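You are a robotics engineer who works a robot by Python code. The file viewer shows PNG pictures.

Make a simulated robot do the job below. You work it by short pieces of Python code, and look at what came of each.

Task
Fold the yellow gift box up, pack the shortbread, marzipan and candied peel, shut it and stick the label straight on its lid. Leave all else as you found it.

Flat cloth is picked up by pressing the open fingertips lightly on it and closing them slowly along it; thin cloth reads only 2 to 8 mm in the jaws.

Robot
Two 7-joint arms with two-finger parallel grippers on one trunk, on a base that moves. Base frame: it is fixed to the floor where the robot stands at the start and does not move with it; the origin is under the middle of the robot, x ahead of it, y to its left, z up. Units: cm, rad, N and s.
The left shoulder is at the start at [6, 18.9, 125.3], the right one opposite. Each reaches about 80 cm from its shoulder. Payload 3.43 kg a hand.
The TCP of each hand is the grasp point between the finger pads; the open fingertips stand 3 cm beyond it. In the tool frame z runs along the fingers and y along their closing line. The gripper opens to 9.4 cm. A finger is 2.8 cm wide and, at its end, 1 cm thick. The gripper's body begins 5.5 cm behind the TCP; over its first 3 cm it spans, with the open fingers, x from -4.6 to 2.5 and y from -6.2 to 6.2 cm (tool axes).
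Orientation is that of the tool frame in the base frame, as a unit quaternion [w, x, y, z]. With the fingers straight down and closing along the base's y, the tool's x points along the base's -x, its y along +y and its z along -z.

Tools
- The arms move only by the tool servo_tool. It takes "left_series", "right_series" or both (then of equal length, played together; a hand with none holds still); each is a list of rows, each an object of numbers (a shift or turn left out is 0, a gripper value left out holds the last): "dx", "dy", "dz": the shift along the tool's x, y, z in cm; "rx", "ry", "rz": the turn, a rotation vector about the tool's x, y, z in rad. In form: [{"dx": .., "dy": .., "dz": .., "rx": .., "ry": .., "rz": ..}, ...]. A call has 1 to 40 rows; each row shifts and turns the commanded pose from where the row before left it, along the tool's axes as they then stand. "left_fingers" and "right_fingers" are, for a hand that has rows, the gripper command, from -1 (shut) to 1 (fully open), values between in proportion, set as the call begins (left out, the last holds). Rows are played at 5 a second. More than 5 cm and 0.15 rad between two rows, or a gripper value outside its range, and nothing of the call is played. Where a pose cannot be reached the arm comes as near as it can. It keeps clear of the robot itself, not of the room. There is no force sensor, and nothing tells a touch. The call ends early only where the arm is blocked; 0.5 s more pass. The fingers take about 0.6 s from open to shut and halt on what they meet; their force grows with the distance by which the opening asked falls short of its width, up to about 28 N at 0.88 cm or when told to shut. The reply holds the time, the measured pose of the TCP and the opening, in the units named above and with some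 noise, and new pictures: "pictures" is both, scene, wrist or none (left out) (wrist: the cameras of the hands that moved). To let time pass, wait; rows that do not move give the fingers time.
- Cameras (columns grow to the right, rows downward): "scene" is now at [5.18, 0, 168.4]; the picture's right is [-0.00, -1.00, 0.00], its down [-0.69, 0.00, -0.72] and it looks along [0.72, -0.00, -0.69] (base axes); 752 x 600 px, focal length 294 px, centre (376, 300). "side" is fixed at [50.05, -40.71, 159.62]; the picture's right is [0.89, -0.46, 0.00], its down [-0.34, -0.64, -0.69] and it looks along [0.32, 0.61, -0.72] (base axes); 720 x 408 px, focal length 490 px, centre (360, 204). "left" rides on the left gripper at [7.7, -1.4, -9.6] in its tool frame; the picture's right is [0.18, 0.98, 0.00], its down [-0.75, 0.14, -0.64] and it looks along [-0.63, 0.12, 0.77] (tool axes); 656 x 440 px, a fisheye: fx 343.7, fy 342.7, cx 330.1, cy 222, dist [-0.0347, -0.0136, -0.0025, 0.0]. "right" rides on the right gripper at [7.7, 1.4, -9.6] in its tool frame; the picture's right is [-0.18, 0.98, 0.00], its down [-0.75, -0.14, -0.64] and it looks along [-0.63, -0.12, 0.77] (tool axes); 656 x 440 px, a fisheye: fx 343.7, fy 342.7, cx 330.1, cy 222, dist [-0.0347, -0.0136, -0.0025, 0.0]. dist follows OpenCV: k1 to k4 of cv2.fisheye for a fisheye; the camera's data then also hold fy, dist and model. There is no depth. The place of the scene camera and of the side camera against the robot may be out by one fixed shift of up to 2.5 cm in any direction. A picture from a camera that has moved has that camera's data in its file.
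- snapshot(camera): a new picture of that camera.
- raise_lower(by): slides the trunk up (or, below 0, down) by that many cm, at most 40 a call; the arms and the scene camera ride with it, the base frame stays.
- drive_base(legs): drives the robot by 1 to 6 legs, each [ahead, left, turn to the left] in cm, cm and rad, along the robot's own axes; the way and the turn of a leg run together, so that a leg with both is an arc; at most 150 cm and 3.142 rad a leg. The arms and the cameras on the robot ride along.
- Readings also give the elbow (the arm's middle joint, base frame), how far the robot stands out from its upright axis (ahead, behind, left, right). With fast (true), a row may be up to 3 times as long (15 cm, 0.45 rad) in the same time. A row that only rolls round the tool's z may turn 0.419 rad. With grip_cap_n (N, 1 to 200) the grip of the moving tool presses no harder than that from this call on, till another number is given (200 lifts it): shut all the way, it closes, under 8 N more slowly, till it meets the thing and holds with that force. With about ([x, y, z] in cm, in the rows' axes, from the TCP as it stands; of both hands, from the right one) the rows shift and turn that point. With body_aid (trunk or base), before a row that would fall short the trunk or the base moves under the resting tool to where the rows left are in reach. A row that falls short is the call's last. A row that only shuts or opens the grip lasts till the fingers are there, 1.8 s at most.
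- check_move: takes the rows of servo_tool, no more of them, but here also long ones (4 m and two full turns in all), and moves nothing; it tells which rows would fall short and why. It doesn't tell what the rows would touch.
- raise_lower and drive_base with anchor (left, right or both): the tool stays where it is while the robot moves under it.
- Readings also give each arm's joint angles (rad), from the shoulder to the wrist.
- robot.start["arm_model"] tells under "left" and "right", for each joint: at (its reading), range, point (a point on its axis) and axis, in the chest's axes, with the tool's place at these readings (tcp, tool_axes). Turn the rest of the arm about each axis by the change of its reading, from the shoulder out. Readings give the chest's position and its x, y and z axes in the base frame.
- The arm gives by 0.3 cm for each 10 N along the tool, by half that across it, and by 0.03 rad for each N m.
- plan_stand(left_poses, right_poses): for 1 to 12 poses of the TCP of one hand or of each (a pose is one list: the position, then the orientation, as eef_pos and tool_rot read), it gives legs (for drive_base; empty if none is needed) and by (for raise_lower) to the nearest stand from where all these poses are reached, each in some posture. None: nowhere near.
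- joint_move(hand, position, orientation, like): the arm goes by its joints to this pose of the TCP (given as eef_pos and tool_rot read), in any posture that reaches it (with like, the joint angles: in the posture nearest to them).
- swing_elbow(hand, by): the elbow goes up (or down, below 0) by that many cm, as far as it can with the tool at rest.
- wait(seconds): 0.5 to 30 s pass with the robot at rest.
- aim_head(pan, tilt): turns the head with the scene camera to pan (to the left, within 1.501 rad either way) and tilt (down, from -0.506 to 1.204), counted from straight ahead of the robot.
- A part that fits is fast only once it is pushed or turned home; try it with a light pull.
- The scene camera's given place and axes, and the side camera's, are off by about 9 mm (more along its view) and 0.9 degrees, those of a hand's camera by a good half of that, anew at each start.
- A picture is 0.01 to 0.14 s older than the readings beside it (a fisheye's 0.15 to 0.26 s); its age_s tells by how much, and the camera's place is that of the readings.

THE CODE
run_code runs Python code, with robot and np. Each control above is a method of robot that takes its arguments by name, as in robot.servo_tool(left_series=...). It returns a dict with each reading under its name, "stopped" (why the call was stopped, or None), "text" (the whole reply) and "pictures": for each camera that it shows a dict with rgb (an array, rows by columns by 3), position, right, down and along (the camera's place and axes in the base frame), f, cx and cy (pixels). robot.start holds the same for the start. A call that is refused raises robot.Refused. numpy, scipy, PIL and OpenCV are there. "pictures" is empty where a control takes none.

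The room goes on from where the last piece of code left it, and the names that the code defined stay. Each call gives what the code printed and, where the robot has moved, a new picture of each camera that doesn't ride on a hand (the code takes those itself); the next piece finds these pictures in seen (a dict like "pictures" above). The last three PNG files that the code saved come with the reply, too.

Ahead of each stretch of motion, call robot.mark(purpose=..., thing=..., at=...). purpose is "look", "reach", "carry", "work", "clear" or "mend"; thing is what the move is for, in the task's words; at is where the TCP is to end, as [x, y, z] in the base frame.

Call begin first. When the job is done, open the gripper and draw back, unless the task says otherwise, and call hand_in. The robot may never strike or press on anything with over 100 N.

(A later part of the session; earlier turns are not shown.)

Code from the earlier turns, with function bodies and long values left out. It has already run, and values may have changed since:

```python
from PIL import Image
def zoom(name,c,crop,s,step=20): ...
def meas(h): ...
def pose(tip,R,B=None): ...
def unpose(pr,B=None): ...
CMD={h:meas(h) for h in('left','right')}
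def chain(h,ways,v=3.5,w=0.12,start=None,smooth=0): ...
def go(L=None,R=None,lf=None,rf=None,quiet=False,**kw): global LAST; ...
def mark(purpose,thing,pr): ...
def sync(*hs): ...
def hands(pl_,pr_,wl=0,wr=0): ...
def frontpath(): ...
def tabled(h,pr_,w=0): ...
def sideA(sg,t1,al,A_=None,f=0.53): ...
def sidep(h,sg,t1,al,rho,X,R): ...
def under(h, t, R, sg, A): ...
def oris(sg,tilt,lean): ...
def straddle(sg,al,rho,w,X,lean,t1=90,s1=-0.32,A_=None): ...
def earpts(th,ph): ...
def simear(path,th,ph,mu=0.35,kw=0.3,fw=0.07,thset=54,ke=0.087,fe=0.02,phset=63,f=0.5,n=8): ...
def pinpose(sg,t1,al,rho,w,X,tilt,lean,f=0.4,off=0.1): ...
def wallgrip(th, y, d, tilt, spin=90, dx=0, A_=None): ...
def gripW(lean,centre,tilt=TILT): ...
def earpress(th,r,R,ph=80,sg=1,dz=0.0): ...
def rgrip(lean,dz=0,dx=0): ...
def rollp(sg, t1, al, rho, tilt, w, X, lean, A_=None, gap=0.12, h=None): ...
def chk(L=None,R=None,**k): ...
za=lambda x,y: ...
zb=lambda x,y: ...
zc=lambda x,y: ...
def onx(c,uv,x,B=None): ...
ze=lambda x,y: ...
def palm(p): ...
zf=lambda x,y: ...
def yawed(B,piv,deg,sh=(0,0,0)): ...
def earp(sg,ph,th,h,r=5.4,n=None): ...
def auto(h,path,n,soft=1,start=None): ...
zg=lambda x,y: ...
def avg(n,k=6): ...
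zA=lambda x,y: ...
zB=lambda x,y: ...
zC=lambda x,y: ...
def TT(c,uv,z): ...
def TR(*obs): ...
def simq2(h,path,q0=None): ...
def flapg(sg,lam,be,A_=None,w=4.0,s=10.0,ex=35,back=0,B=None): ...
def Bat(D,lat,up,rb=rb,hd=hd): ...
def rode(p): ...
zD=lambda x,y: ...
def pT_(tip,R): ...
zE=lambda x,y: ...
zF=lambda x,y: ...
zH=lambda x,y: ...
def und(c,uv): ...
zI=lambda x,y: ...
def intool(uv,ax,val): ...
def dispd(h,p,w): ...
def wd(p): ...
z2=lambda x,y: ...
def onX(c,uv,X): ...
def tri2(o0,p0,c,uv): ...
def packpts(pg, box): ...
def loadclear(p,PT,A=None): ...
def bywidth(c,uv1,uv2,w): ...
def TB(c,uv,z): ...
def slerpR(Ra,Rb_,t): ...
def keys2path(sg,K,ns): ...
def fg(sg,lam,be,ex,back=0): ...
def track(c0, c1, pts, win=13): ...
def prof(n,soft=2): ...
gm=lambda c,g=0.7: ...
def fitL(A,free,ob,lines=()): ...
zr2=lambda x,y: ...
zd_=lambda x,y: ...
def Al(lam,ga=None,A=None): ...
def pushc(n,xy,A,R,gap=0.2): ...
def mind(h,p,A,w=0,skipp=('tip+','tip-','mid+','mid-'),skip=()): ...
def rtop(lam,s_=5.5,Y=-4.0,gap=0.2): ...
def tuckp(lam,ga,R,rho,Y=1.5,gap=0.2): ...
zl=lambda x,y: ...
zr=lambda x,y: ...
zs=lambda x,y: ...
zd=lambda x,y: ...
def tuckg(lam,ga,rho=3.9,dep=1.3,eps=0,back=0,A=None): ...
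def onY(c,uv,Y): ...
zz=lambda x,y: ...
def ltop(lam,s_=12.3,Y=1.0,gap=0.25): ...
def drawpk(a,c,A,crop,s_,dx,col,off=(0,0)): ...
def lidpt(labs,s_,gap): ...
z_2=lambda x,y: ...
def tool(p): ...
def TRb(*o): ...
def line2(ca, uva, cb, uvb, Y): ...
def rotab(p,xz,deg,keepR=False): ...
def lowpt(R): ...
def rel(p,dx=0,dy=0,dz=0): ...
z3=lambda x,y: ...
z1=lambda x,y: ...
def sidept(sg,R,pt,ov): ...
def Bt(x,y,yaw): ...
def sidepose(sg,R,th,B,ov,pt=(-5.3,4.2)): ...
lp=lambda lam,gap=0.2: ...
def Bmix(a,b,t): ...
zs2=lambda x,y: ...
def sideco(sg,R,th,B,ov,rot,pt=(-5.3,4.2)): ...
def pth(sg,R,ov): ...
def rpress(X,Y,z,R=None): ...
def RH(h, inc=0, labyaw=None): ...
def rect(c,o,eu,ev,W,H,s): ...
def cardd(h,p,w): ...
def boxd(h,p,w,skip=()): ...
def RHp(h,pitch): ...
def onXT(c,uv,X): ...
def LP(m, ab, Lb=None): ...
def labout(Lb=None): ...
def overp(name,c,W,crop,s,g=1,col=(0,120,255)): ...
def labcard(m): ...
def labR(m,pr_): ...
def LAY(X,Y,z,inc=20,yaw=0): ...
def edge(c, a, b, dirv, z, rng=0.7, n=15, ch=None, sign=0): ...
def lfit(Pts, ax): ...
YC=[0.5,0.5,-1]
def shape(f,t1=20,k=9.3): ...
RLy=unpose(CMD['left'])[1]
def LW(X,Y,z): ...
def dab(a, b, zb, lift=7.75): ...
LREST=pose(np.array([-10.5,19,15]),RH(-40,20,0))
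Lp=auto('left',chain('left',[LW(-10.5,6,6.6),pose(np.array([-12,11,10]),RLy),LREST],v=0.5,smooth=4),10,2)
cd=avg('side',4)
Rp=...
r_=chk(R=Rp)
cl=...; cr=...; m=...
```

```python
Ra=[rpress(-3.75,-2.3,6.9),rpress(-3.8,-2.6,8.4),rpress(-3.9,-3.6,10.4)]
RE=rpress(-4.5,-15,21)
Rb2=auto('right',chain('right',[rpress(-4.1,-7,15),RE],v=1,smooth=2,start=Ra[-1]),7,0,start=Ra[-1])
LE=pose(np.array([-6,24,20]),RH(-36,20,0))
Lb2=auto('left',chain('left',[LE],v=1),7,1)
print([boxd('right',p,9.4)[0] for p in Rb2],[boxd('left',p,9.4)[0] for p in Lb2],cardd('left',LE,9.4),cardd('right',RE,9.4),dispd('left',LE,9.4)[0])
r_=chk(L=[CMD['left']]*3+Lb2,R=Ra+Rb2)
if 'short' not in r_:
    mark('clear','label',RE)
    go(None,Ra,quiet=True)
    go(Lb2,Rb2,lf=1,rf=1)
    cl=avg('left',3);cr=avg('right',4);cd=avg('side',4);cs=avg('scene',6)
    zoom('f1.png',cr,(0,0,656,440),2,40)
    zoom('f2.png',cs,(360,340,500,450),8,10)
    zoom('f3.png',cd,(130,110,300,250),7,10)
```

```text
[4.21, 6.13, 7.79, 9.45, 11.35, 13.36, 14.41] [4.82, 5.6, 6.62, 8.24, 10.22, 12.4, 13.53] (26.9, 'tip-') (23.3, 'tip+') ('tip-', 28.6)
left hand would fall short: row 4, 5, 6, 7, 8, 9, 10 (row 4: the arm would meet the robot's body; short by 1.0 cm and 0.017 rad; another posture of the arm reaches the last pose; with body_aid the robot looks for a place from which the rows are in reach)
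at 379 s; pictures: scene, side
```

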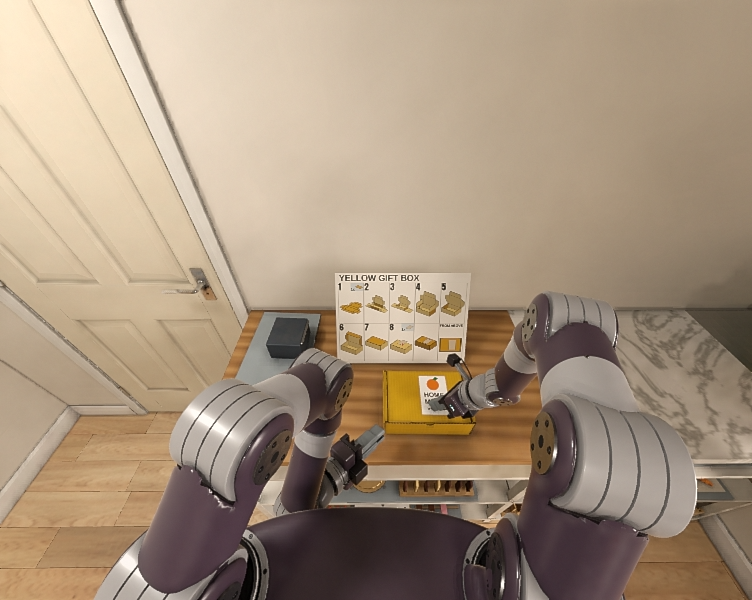

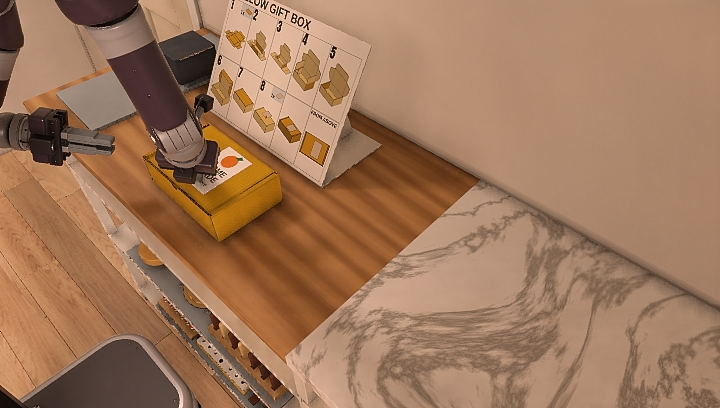

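```python
print(unpose(CMD['left'])[0].round(2),unpose(meas('left'))[0].round(2),unpose(CMD['right'])[0].round(2),unpose(meas('right'))[0].round(2))
cands={'a':[pose(np.array([-7.5,16,15]),RH(-41,22,0)),pose(np.array([-1,23,21]),RH(-38,28,0))],
       'b':[pose(np.array([-7,15,14]),RH(-44,22,0)),pose(np.array([0,22,20]),RH(-46,30,0))],
       'c':[pose(np.array([-8,14,15]),RH(-44,24,0)),pose(np.array([-2,18,22]),RH(-46,32,0))]}
OKL={}
for k,wy in cands.items():
    p_=auto('left',chain('left',wy,v=1,smooth=2),7,1)
    print(k,len(p_),[boxd('left',p,9.4)[0] for p in p_],cardd('left',p_[-1],9.4),min(hands(a,b,9.4,9.4)[0] for a,b in zip(p_,Rb2)),simq2('left',p_)[1:])
    r_=chk(L=[CMD['left']]*3+p_,R=Ra+Rb2)
    if 'short' not in r_: OKL[k]=p_
print(list(OKL))
```

```text
[-11.76  13.16  11.24] [-11.78  13.16  11.22] [-3.24 -1.2   7.04] [-3.27 -1.22  7.32]
a 7 [4.32, 4.28, 5.32, 7.55, 10.0, 12.44, 13.67] (23.8, 'tip-') 12.8 (np.float64(0.0), np.float64(0.11))
every row is in reach
b 7 [4.02, 3.35, 4.19, 6.5, 8.89, 11.28, 12.48] (22.2, 'tip+') 12.5 (np.float64(0.0), np.float64(0.13))
every row is in reach
c 7 [4.1, 3.67, 4.48, 6.33, 8.47, 10.65, 11.74] (24.7, 'tip+') 12.4 (np.float64(0.0), np.float64(0.11))
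every row is in reach
['a', 'b', 'c']
at 379 s; pictures: scene, side
```

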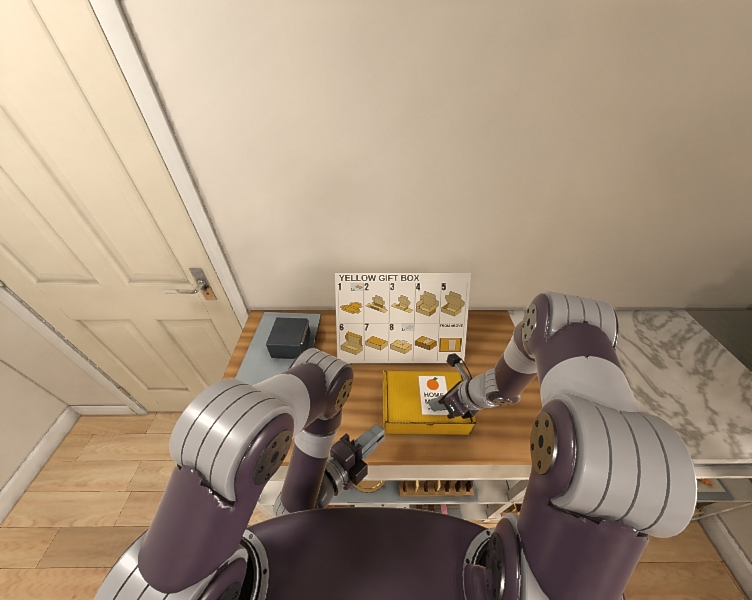

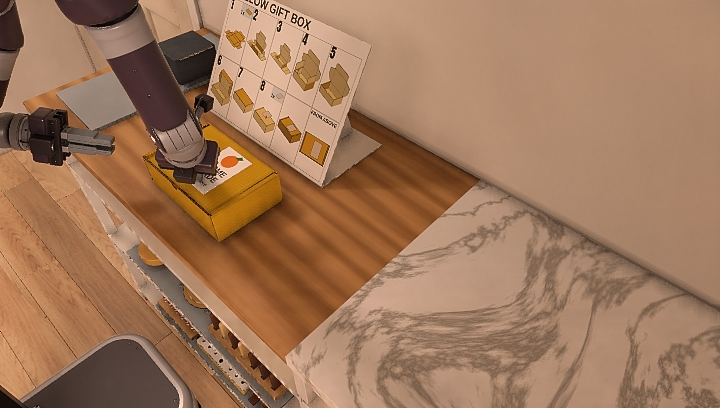

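```python
mark('clear','label',RE)
r1=go(None,Ra,quiet=True)
if not r1['stopped'] and 'short' not in r1['text']:
    go(OKL['a'],Rb2,lf=1,rf=1)
cl=avg('left',3);cr=avg('right',4);cd=avg('side',4);cs=avg('scene',6)
Image.fromarray(np.hstack([cl['rgb'],cr['rgb']]).astype(np.uint8)).save('f1.png')
zoom('f2.png',cs,(360,340,500,450),8,10)
zoom('f3.png',cd,(130,110,300,250),7,10)
```

```text
left tip [-0.96 23.02 20.93] err [ 0.04  0.02 -0.07] rot [ 0.1 -0.   0.2] open 9.38 q [ 0.13  0.4   0.83  2.05 -0.8  -1.29 -1.37]
right tip [ -4.07 -13.79  21.75] err [-0.07  0.11 -0.01] rot [-0.5  0.2 -0.2] open 9.36 q [ 0.62  0.36  0.49  1.75 -2.34 -0.81 -1.97]
at 382 s; pictures: scene, side, f1.png, f2.png, f3.png
```

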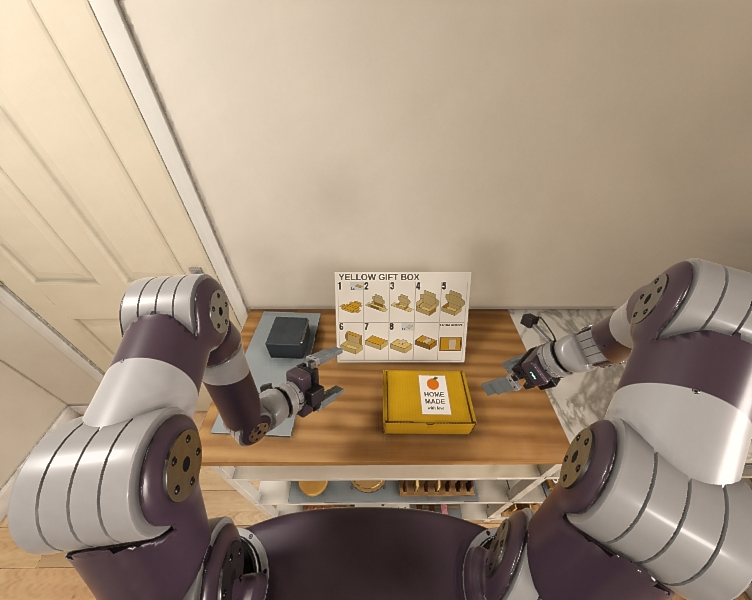

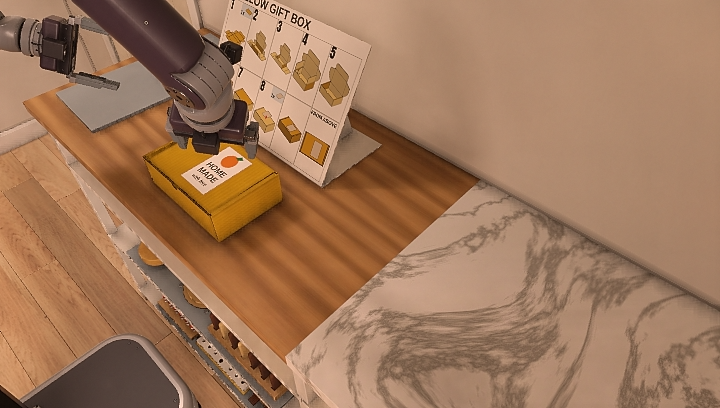

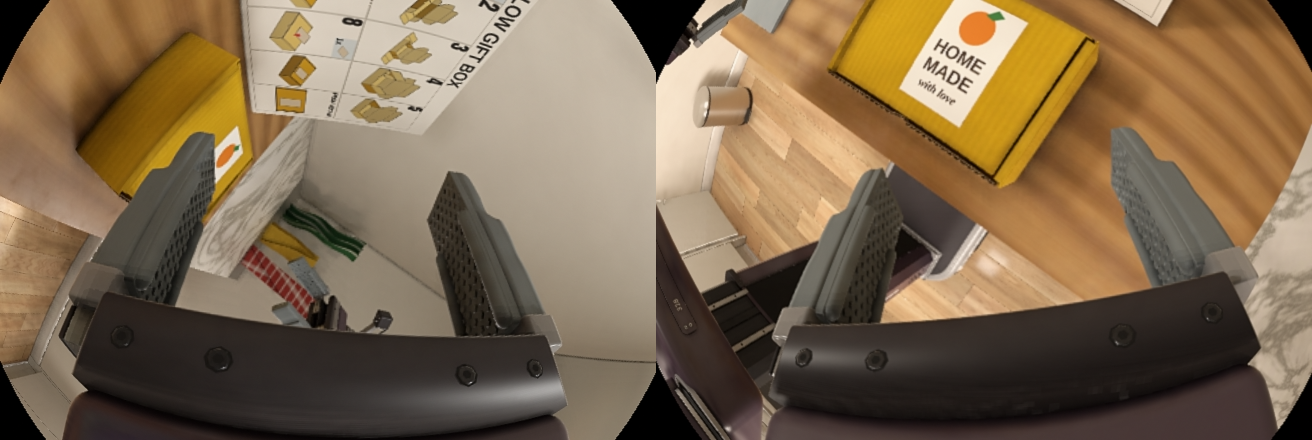

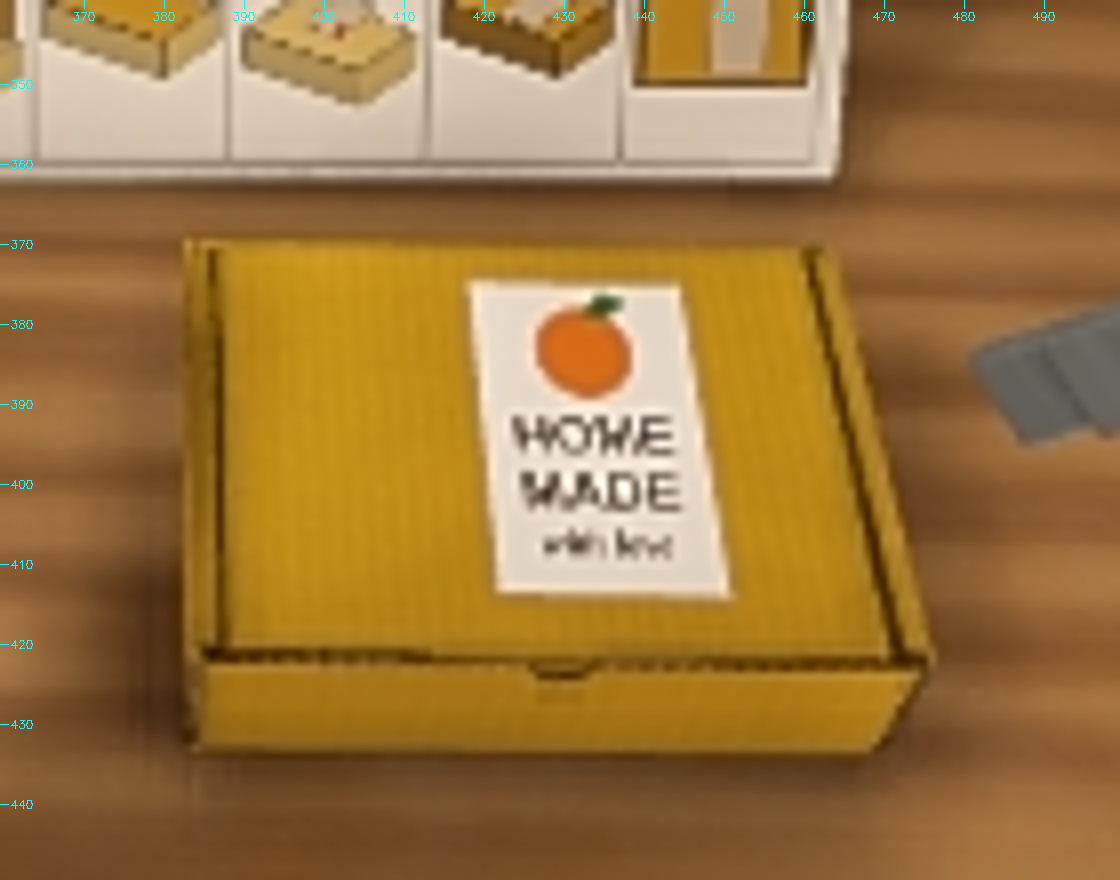

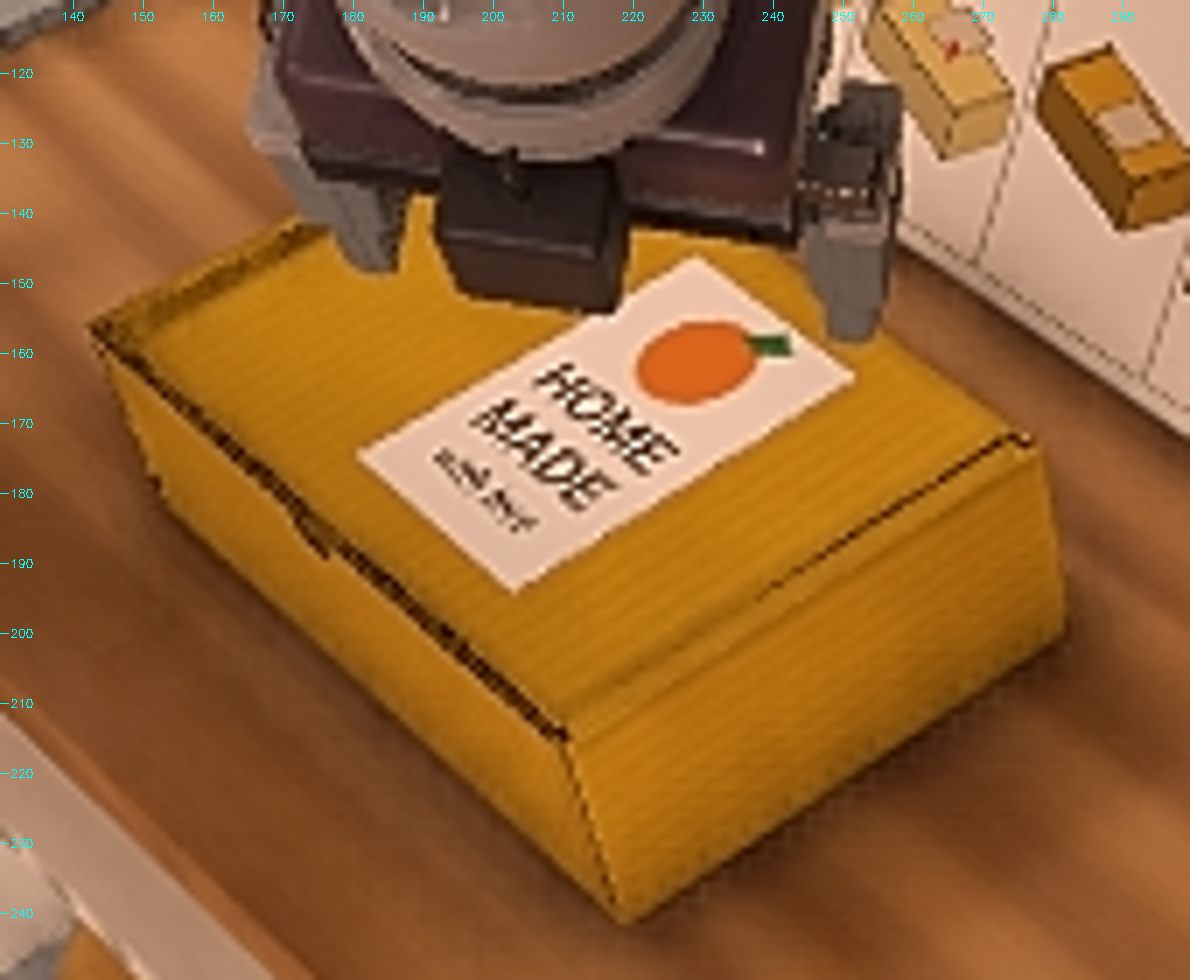

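```python
cdA=cd
robot.wait(seconds=4)
cs=avg('scene',8);cr=avg('right',5);cd=avg('side',5)
B_=[0,0,1];z=6.85
for nm,c in (('R',cr),('S',cs)):
    try:
        print(nm,'label far',lfit(edge(c,(5.9,1),(5.9,-5.5),(1,0),z,ch=B_,sign=-1),0),'near',lfit(edge(c,(-5.6,1),(-5.6,-5.5),(1,0),z,ch=B_,sign=1),0),
          'left',lfit(edge(c,(-5,1.6),(4.5,1.6),(0,1),z,ch=B_,sign=-1),1),'right',lfit(edge(c,(-5,-6.1),(5,-6.1),(0,1),z,ch=B_,sign=1),1))
        print(nm,'lid back',lfit(edge(c,(7.7,-9),(7.7,-2 if nm=='R' else 9),(1,0),z,ch=YC,sign=-1),0),'front',lfit(edge(c,(-7.3,-9),(-7.3,9),(1,0),z,sign=1),0),
          'left',lfit(edge(c,(-6,10.3),(1 if nm=='R' else 6,10.3),(0,1),z,sign=-1),1),'right',lfit(edge(c,(-6,-10.9),(6,-10.9),(0,1),z,sign=1),1))
    except Exception as ex: print(nm,ex)
d=np.abs(cd['rgb']-cdA['rgb']).mean(2)[150:245,135:290];print('change in 4 s: mean',d.mean().round(2),'max',d.max().round(1))
s0=robot.start['pictures']['side']
Image.fromarray(np.vstack([np.asarray(s0['rgb']),cd['rgb']]).astype(np.uint8)).resize((1152,1306),Image.BICUBIC).save('f1.png')
top=rect(cs,np.array([14.5+10,37+14,z]),np.array([0,-1,0]),np.array([-1,0,0]),28,20,35);Image.fromarray(top).save('f2.png')
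```

```text
R label far (np.float64(5.77), np.float64(-0.92), 6, np.float64(0.005)) near (np.float64(-5.56), np.float64(-1.1), 15, np.float64(0.005)) left (np.float64(1.39), np.float64(0.11), 14, np.float64(0.011)) right (np.float64(-6.17), np.float64(-0.4), 15, np.float64(0.017))
R lid back (np.float64(7.41), np.float64(-0.07), 6, np.float64(0.007)) front (np.float64(-7.44), np.float64(-0.72), 15, np.float64(0.013)) left (np.float64(10.16), np.float64(1.33), 15, np.float64(0.018)) right (np.float64(-10.98), np.float64(-0.37), 15, np.float64(0.011))
S label far (np.float64(6.43), np.float64(-2.25), 12, np.float64(0.017)) near (np.float64(-5.3), np.float64(-1.93), 14, np.float64(0.024)) left (np.float64(1.71), np.float64(-1.54), 15, np.float64(0.048)) right (np.float64(-5.99), np.float64(-1.98), 15, np.float64(0.047))
S lid back (np.float64(7.97), np.float64(-1.16), 15, np.float64(0.027)) front (np.float64(-7.35), np.float64(-1.2), 13, np.float64(0.065)) left (np.float64(10.69), np.float64(-1.6), 14, np.float64(0.024)) right (np.float64(-10.79), np.float64(-1.26), 13, np.float64(0.021))
change in 4 s: mean 0.43 max 11.3
at 386 s; pictures: scene, side, f1.png, f2.png
```

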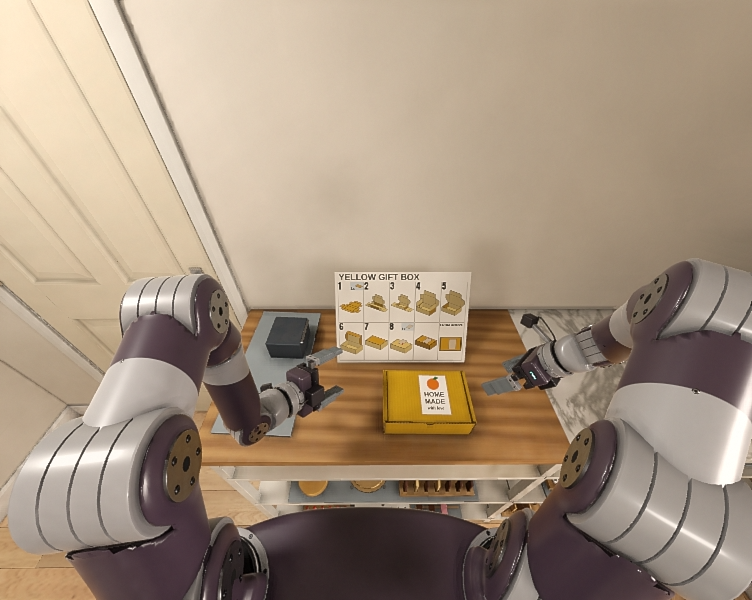

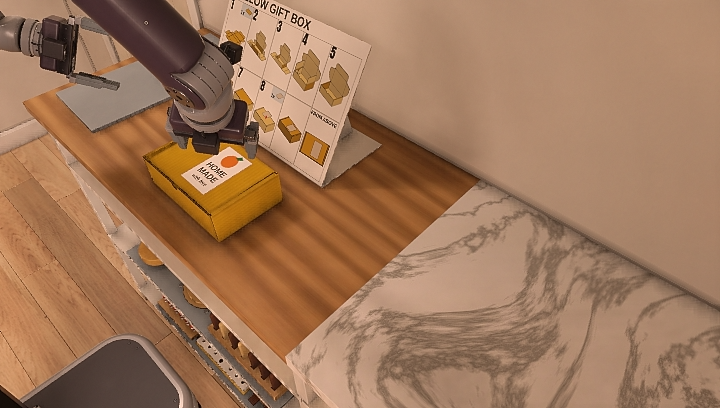

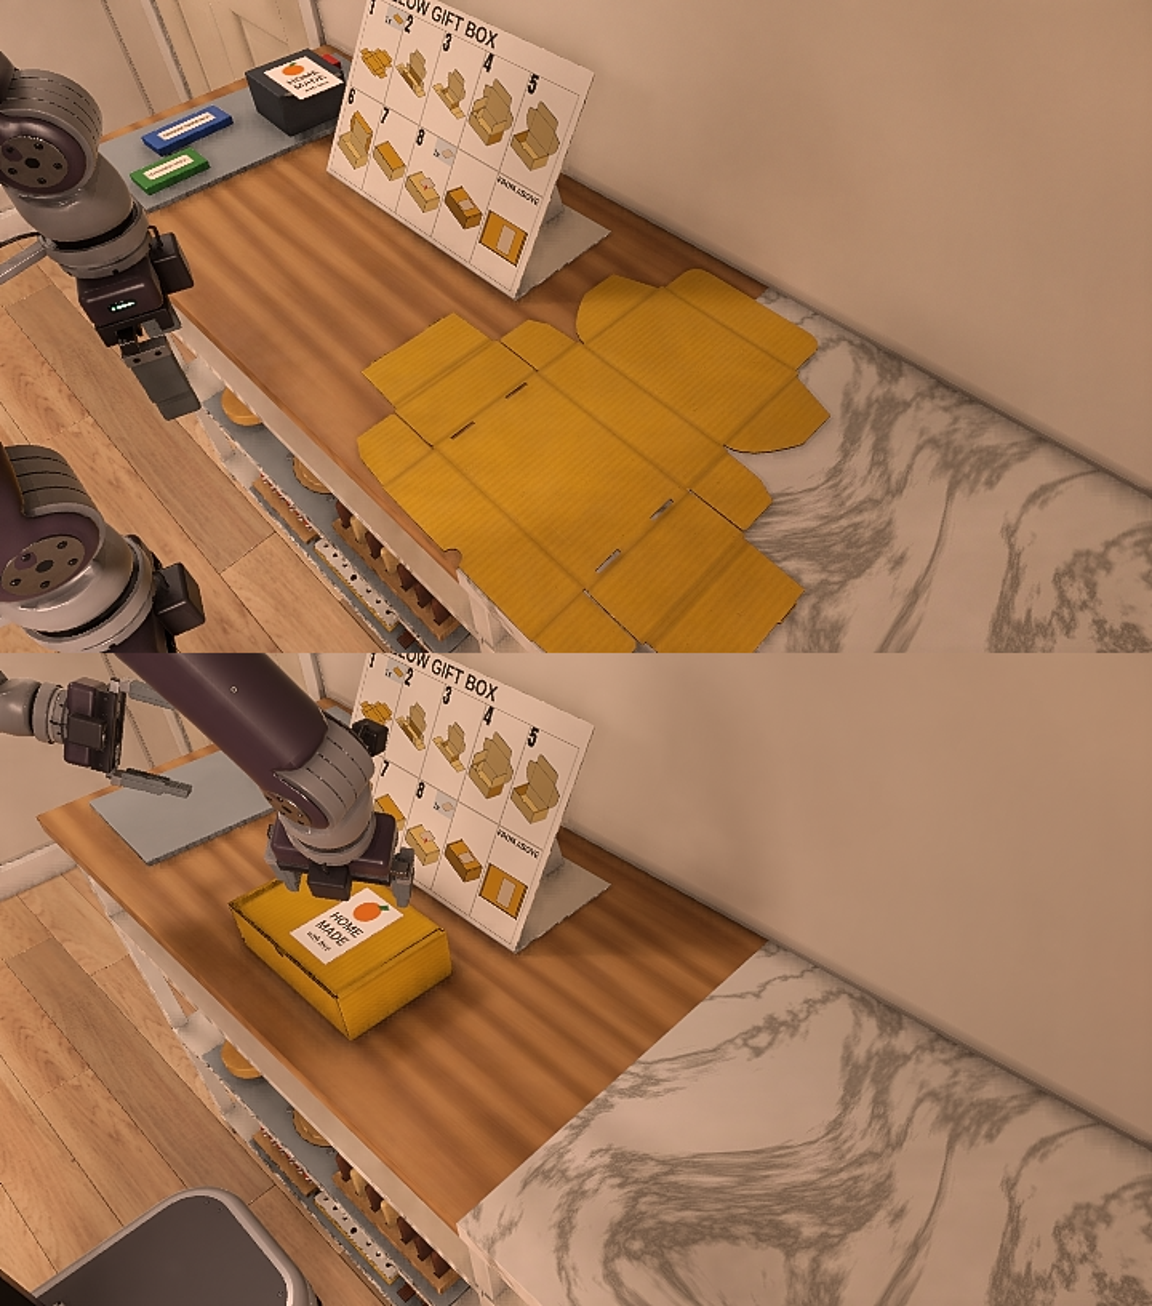

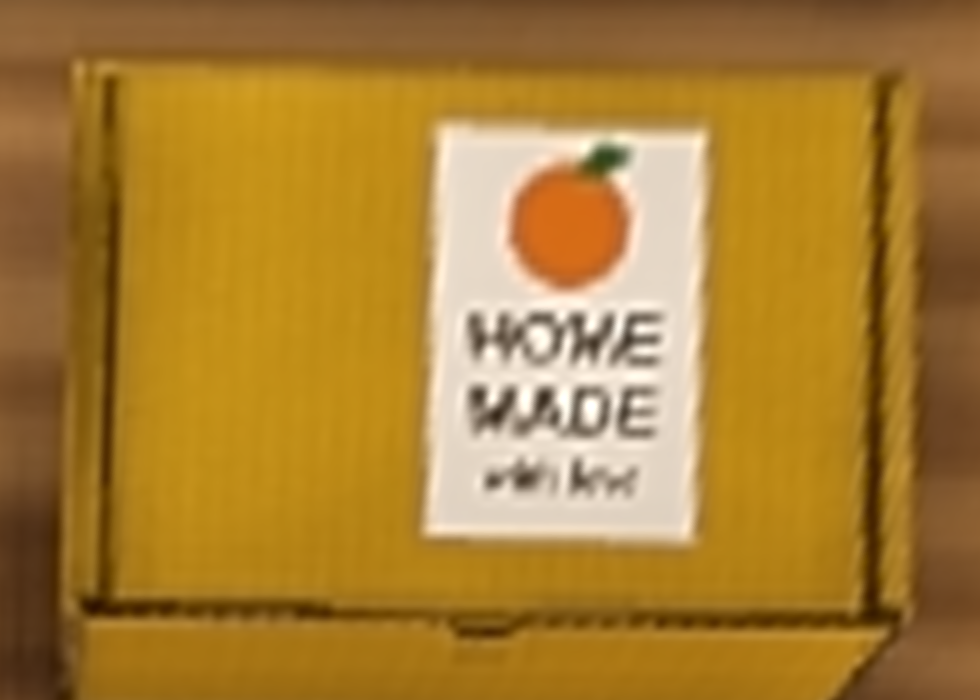

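Request:
hand_in()

```text
Handed in.
```

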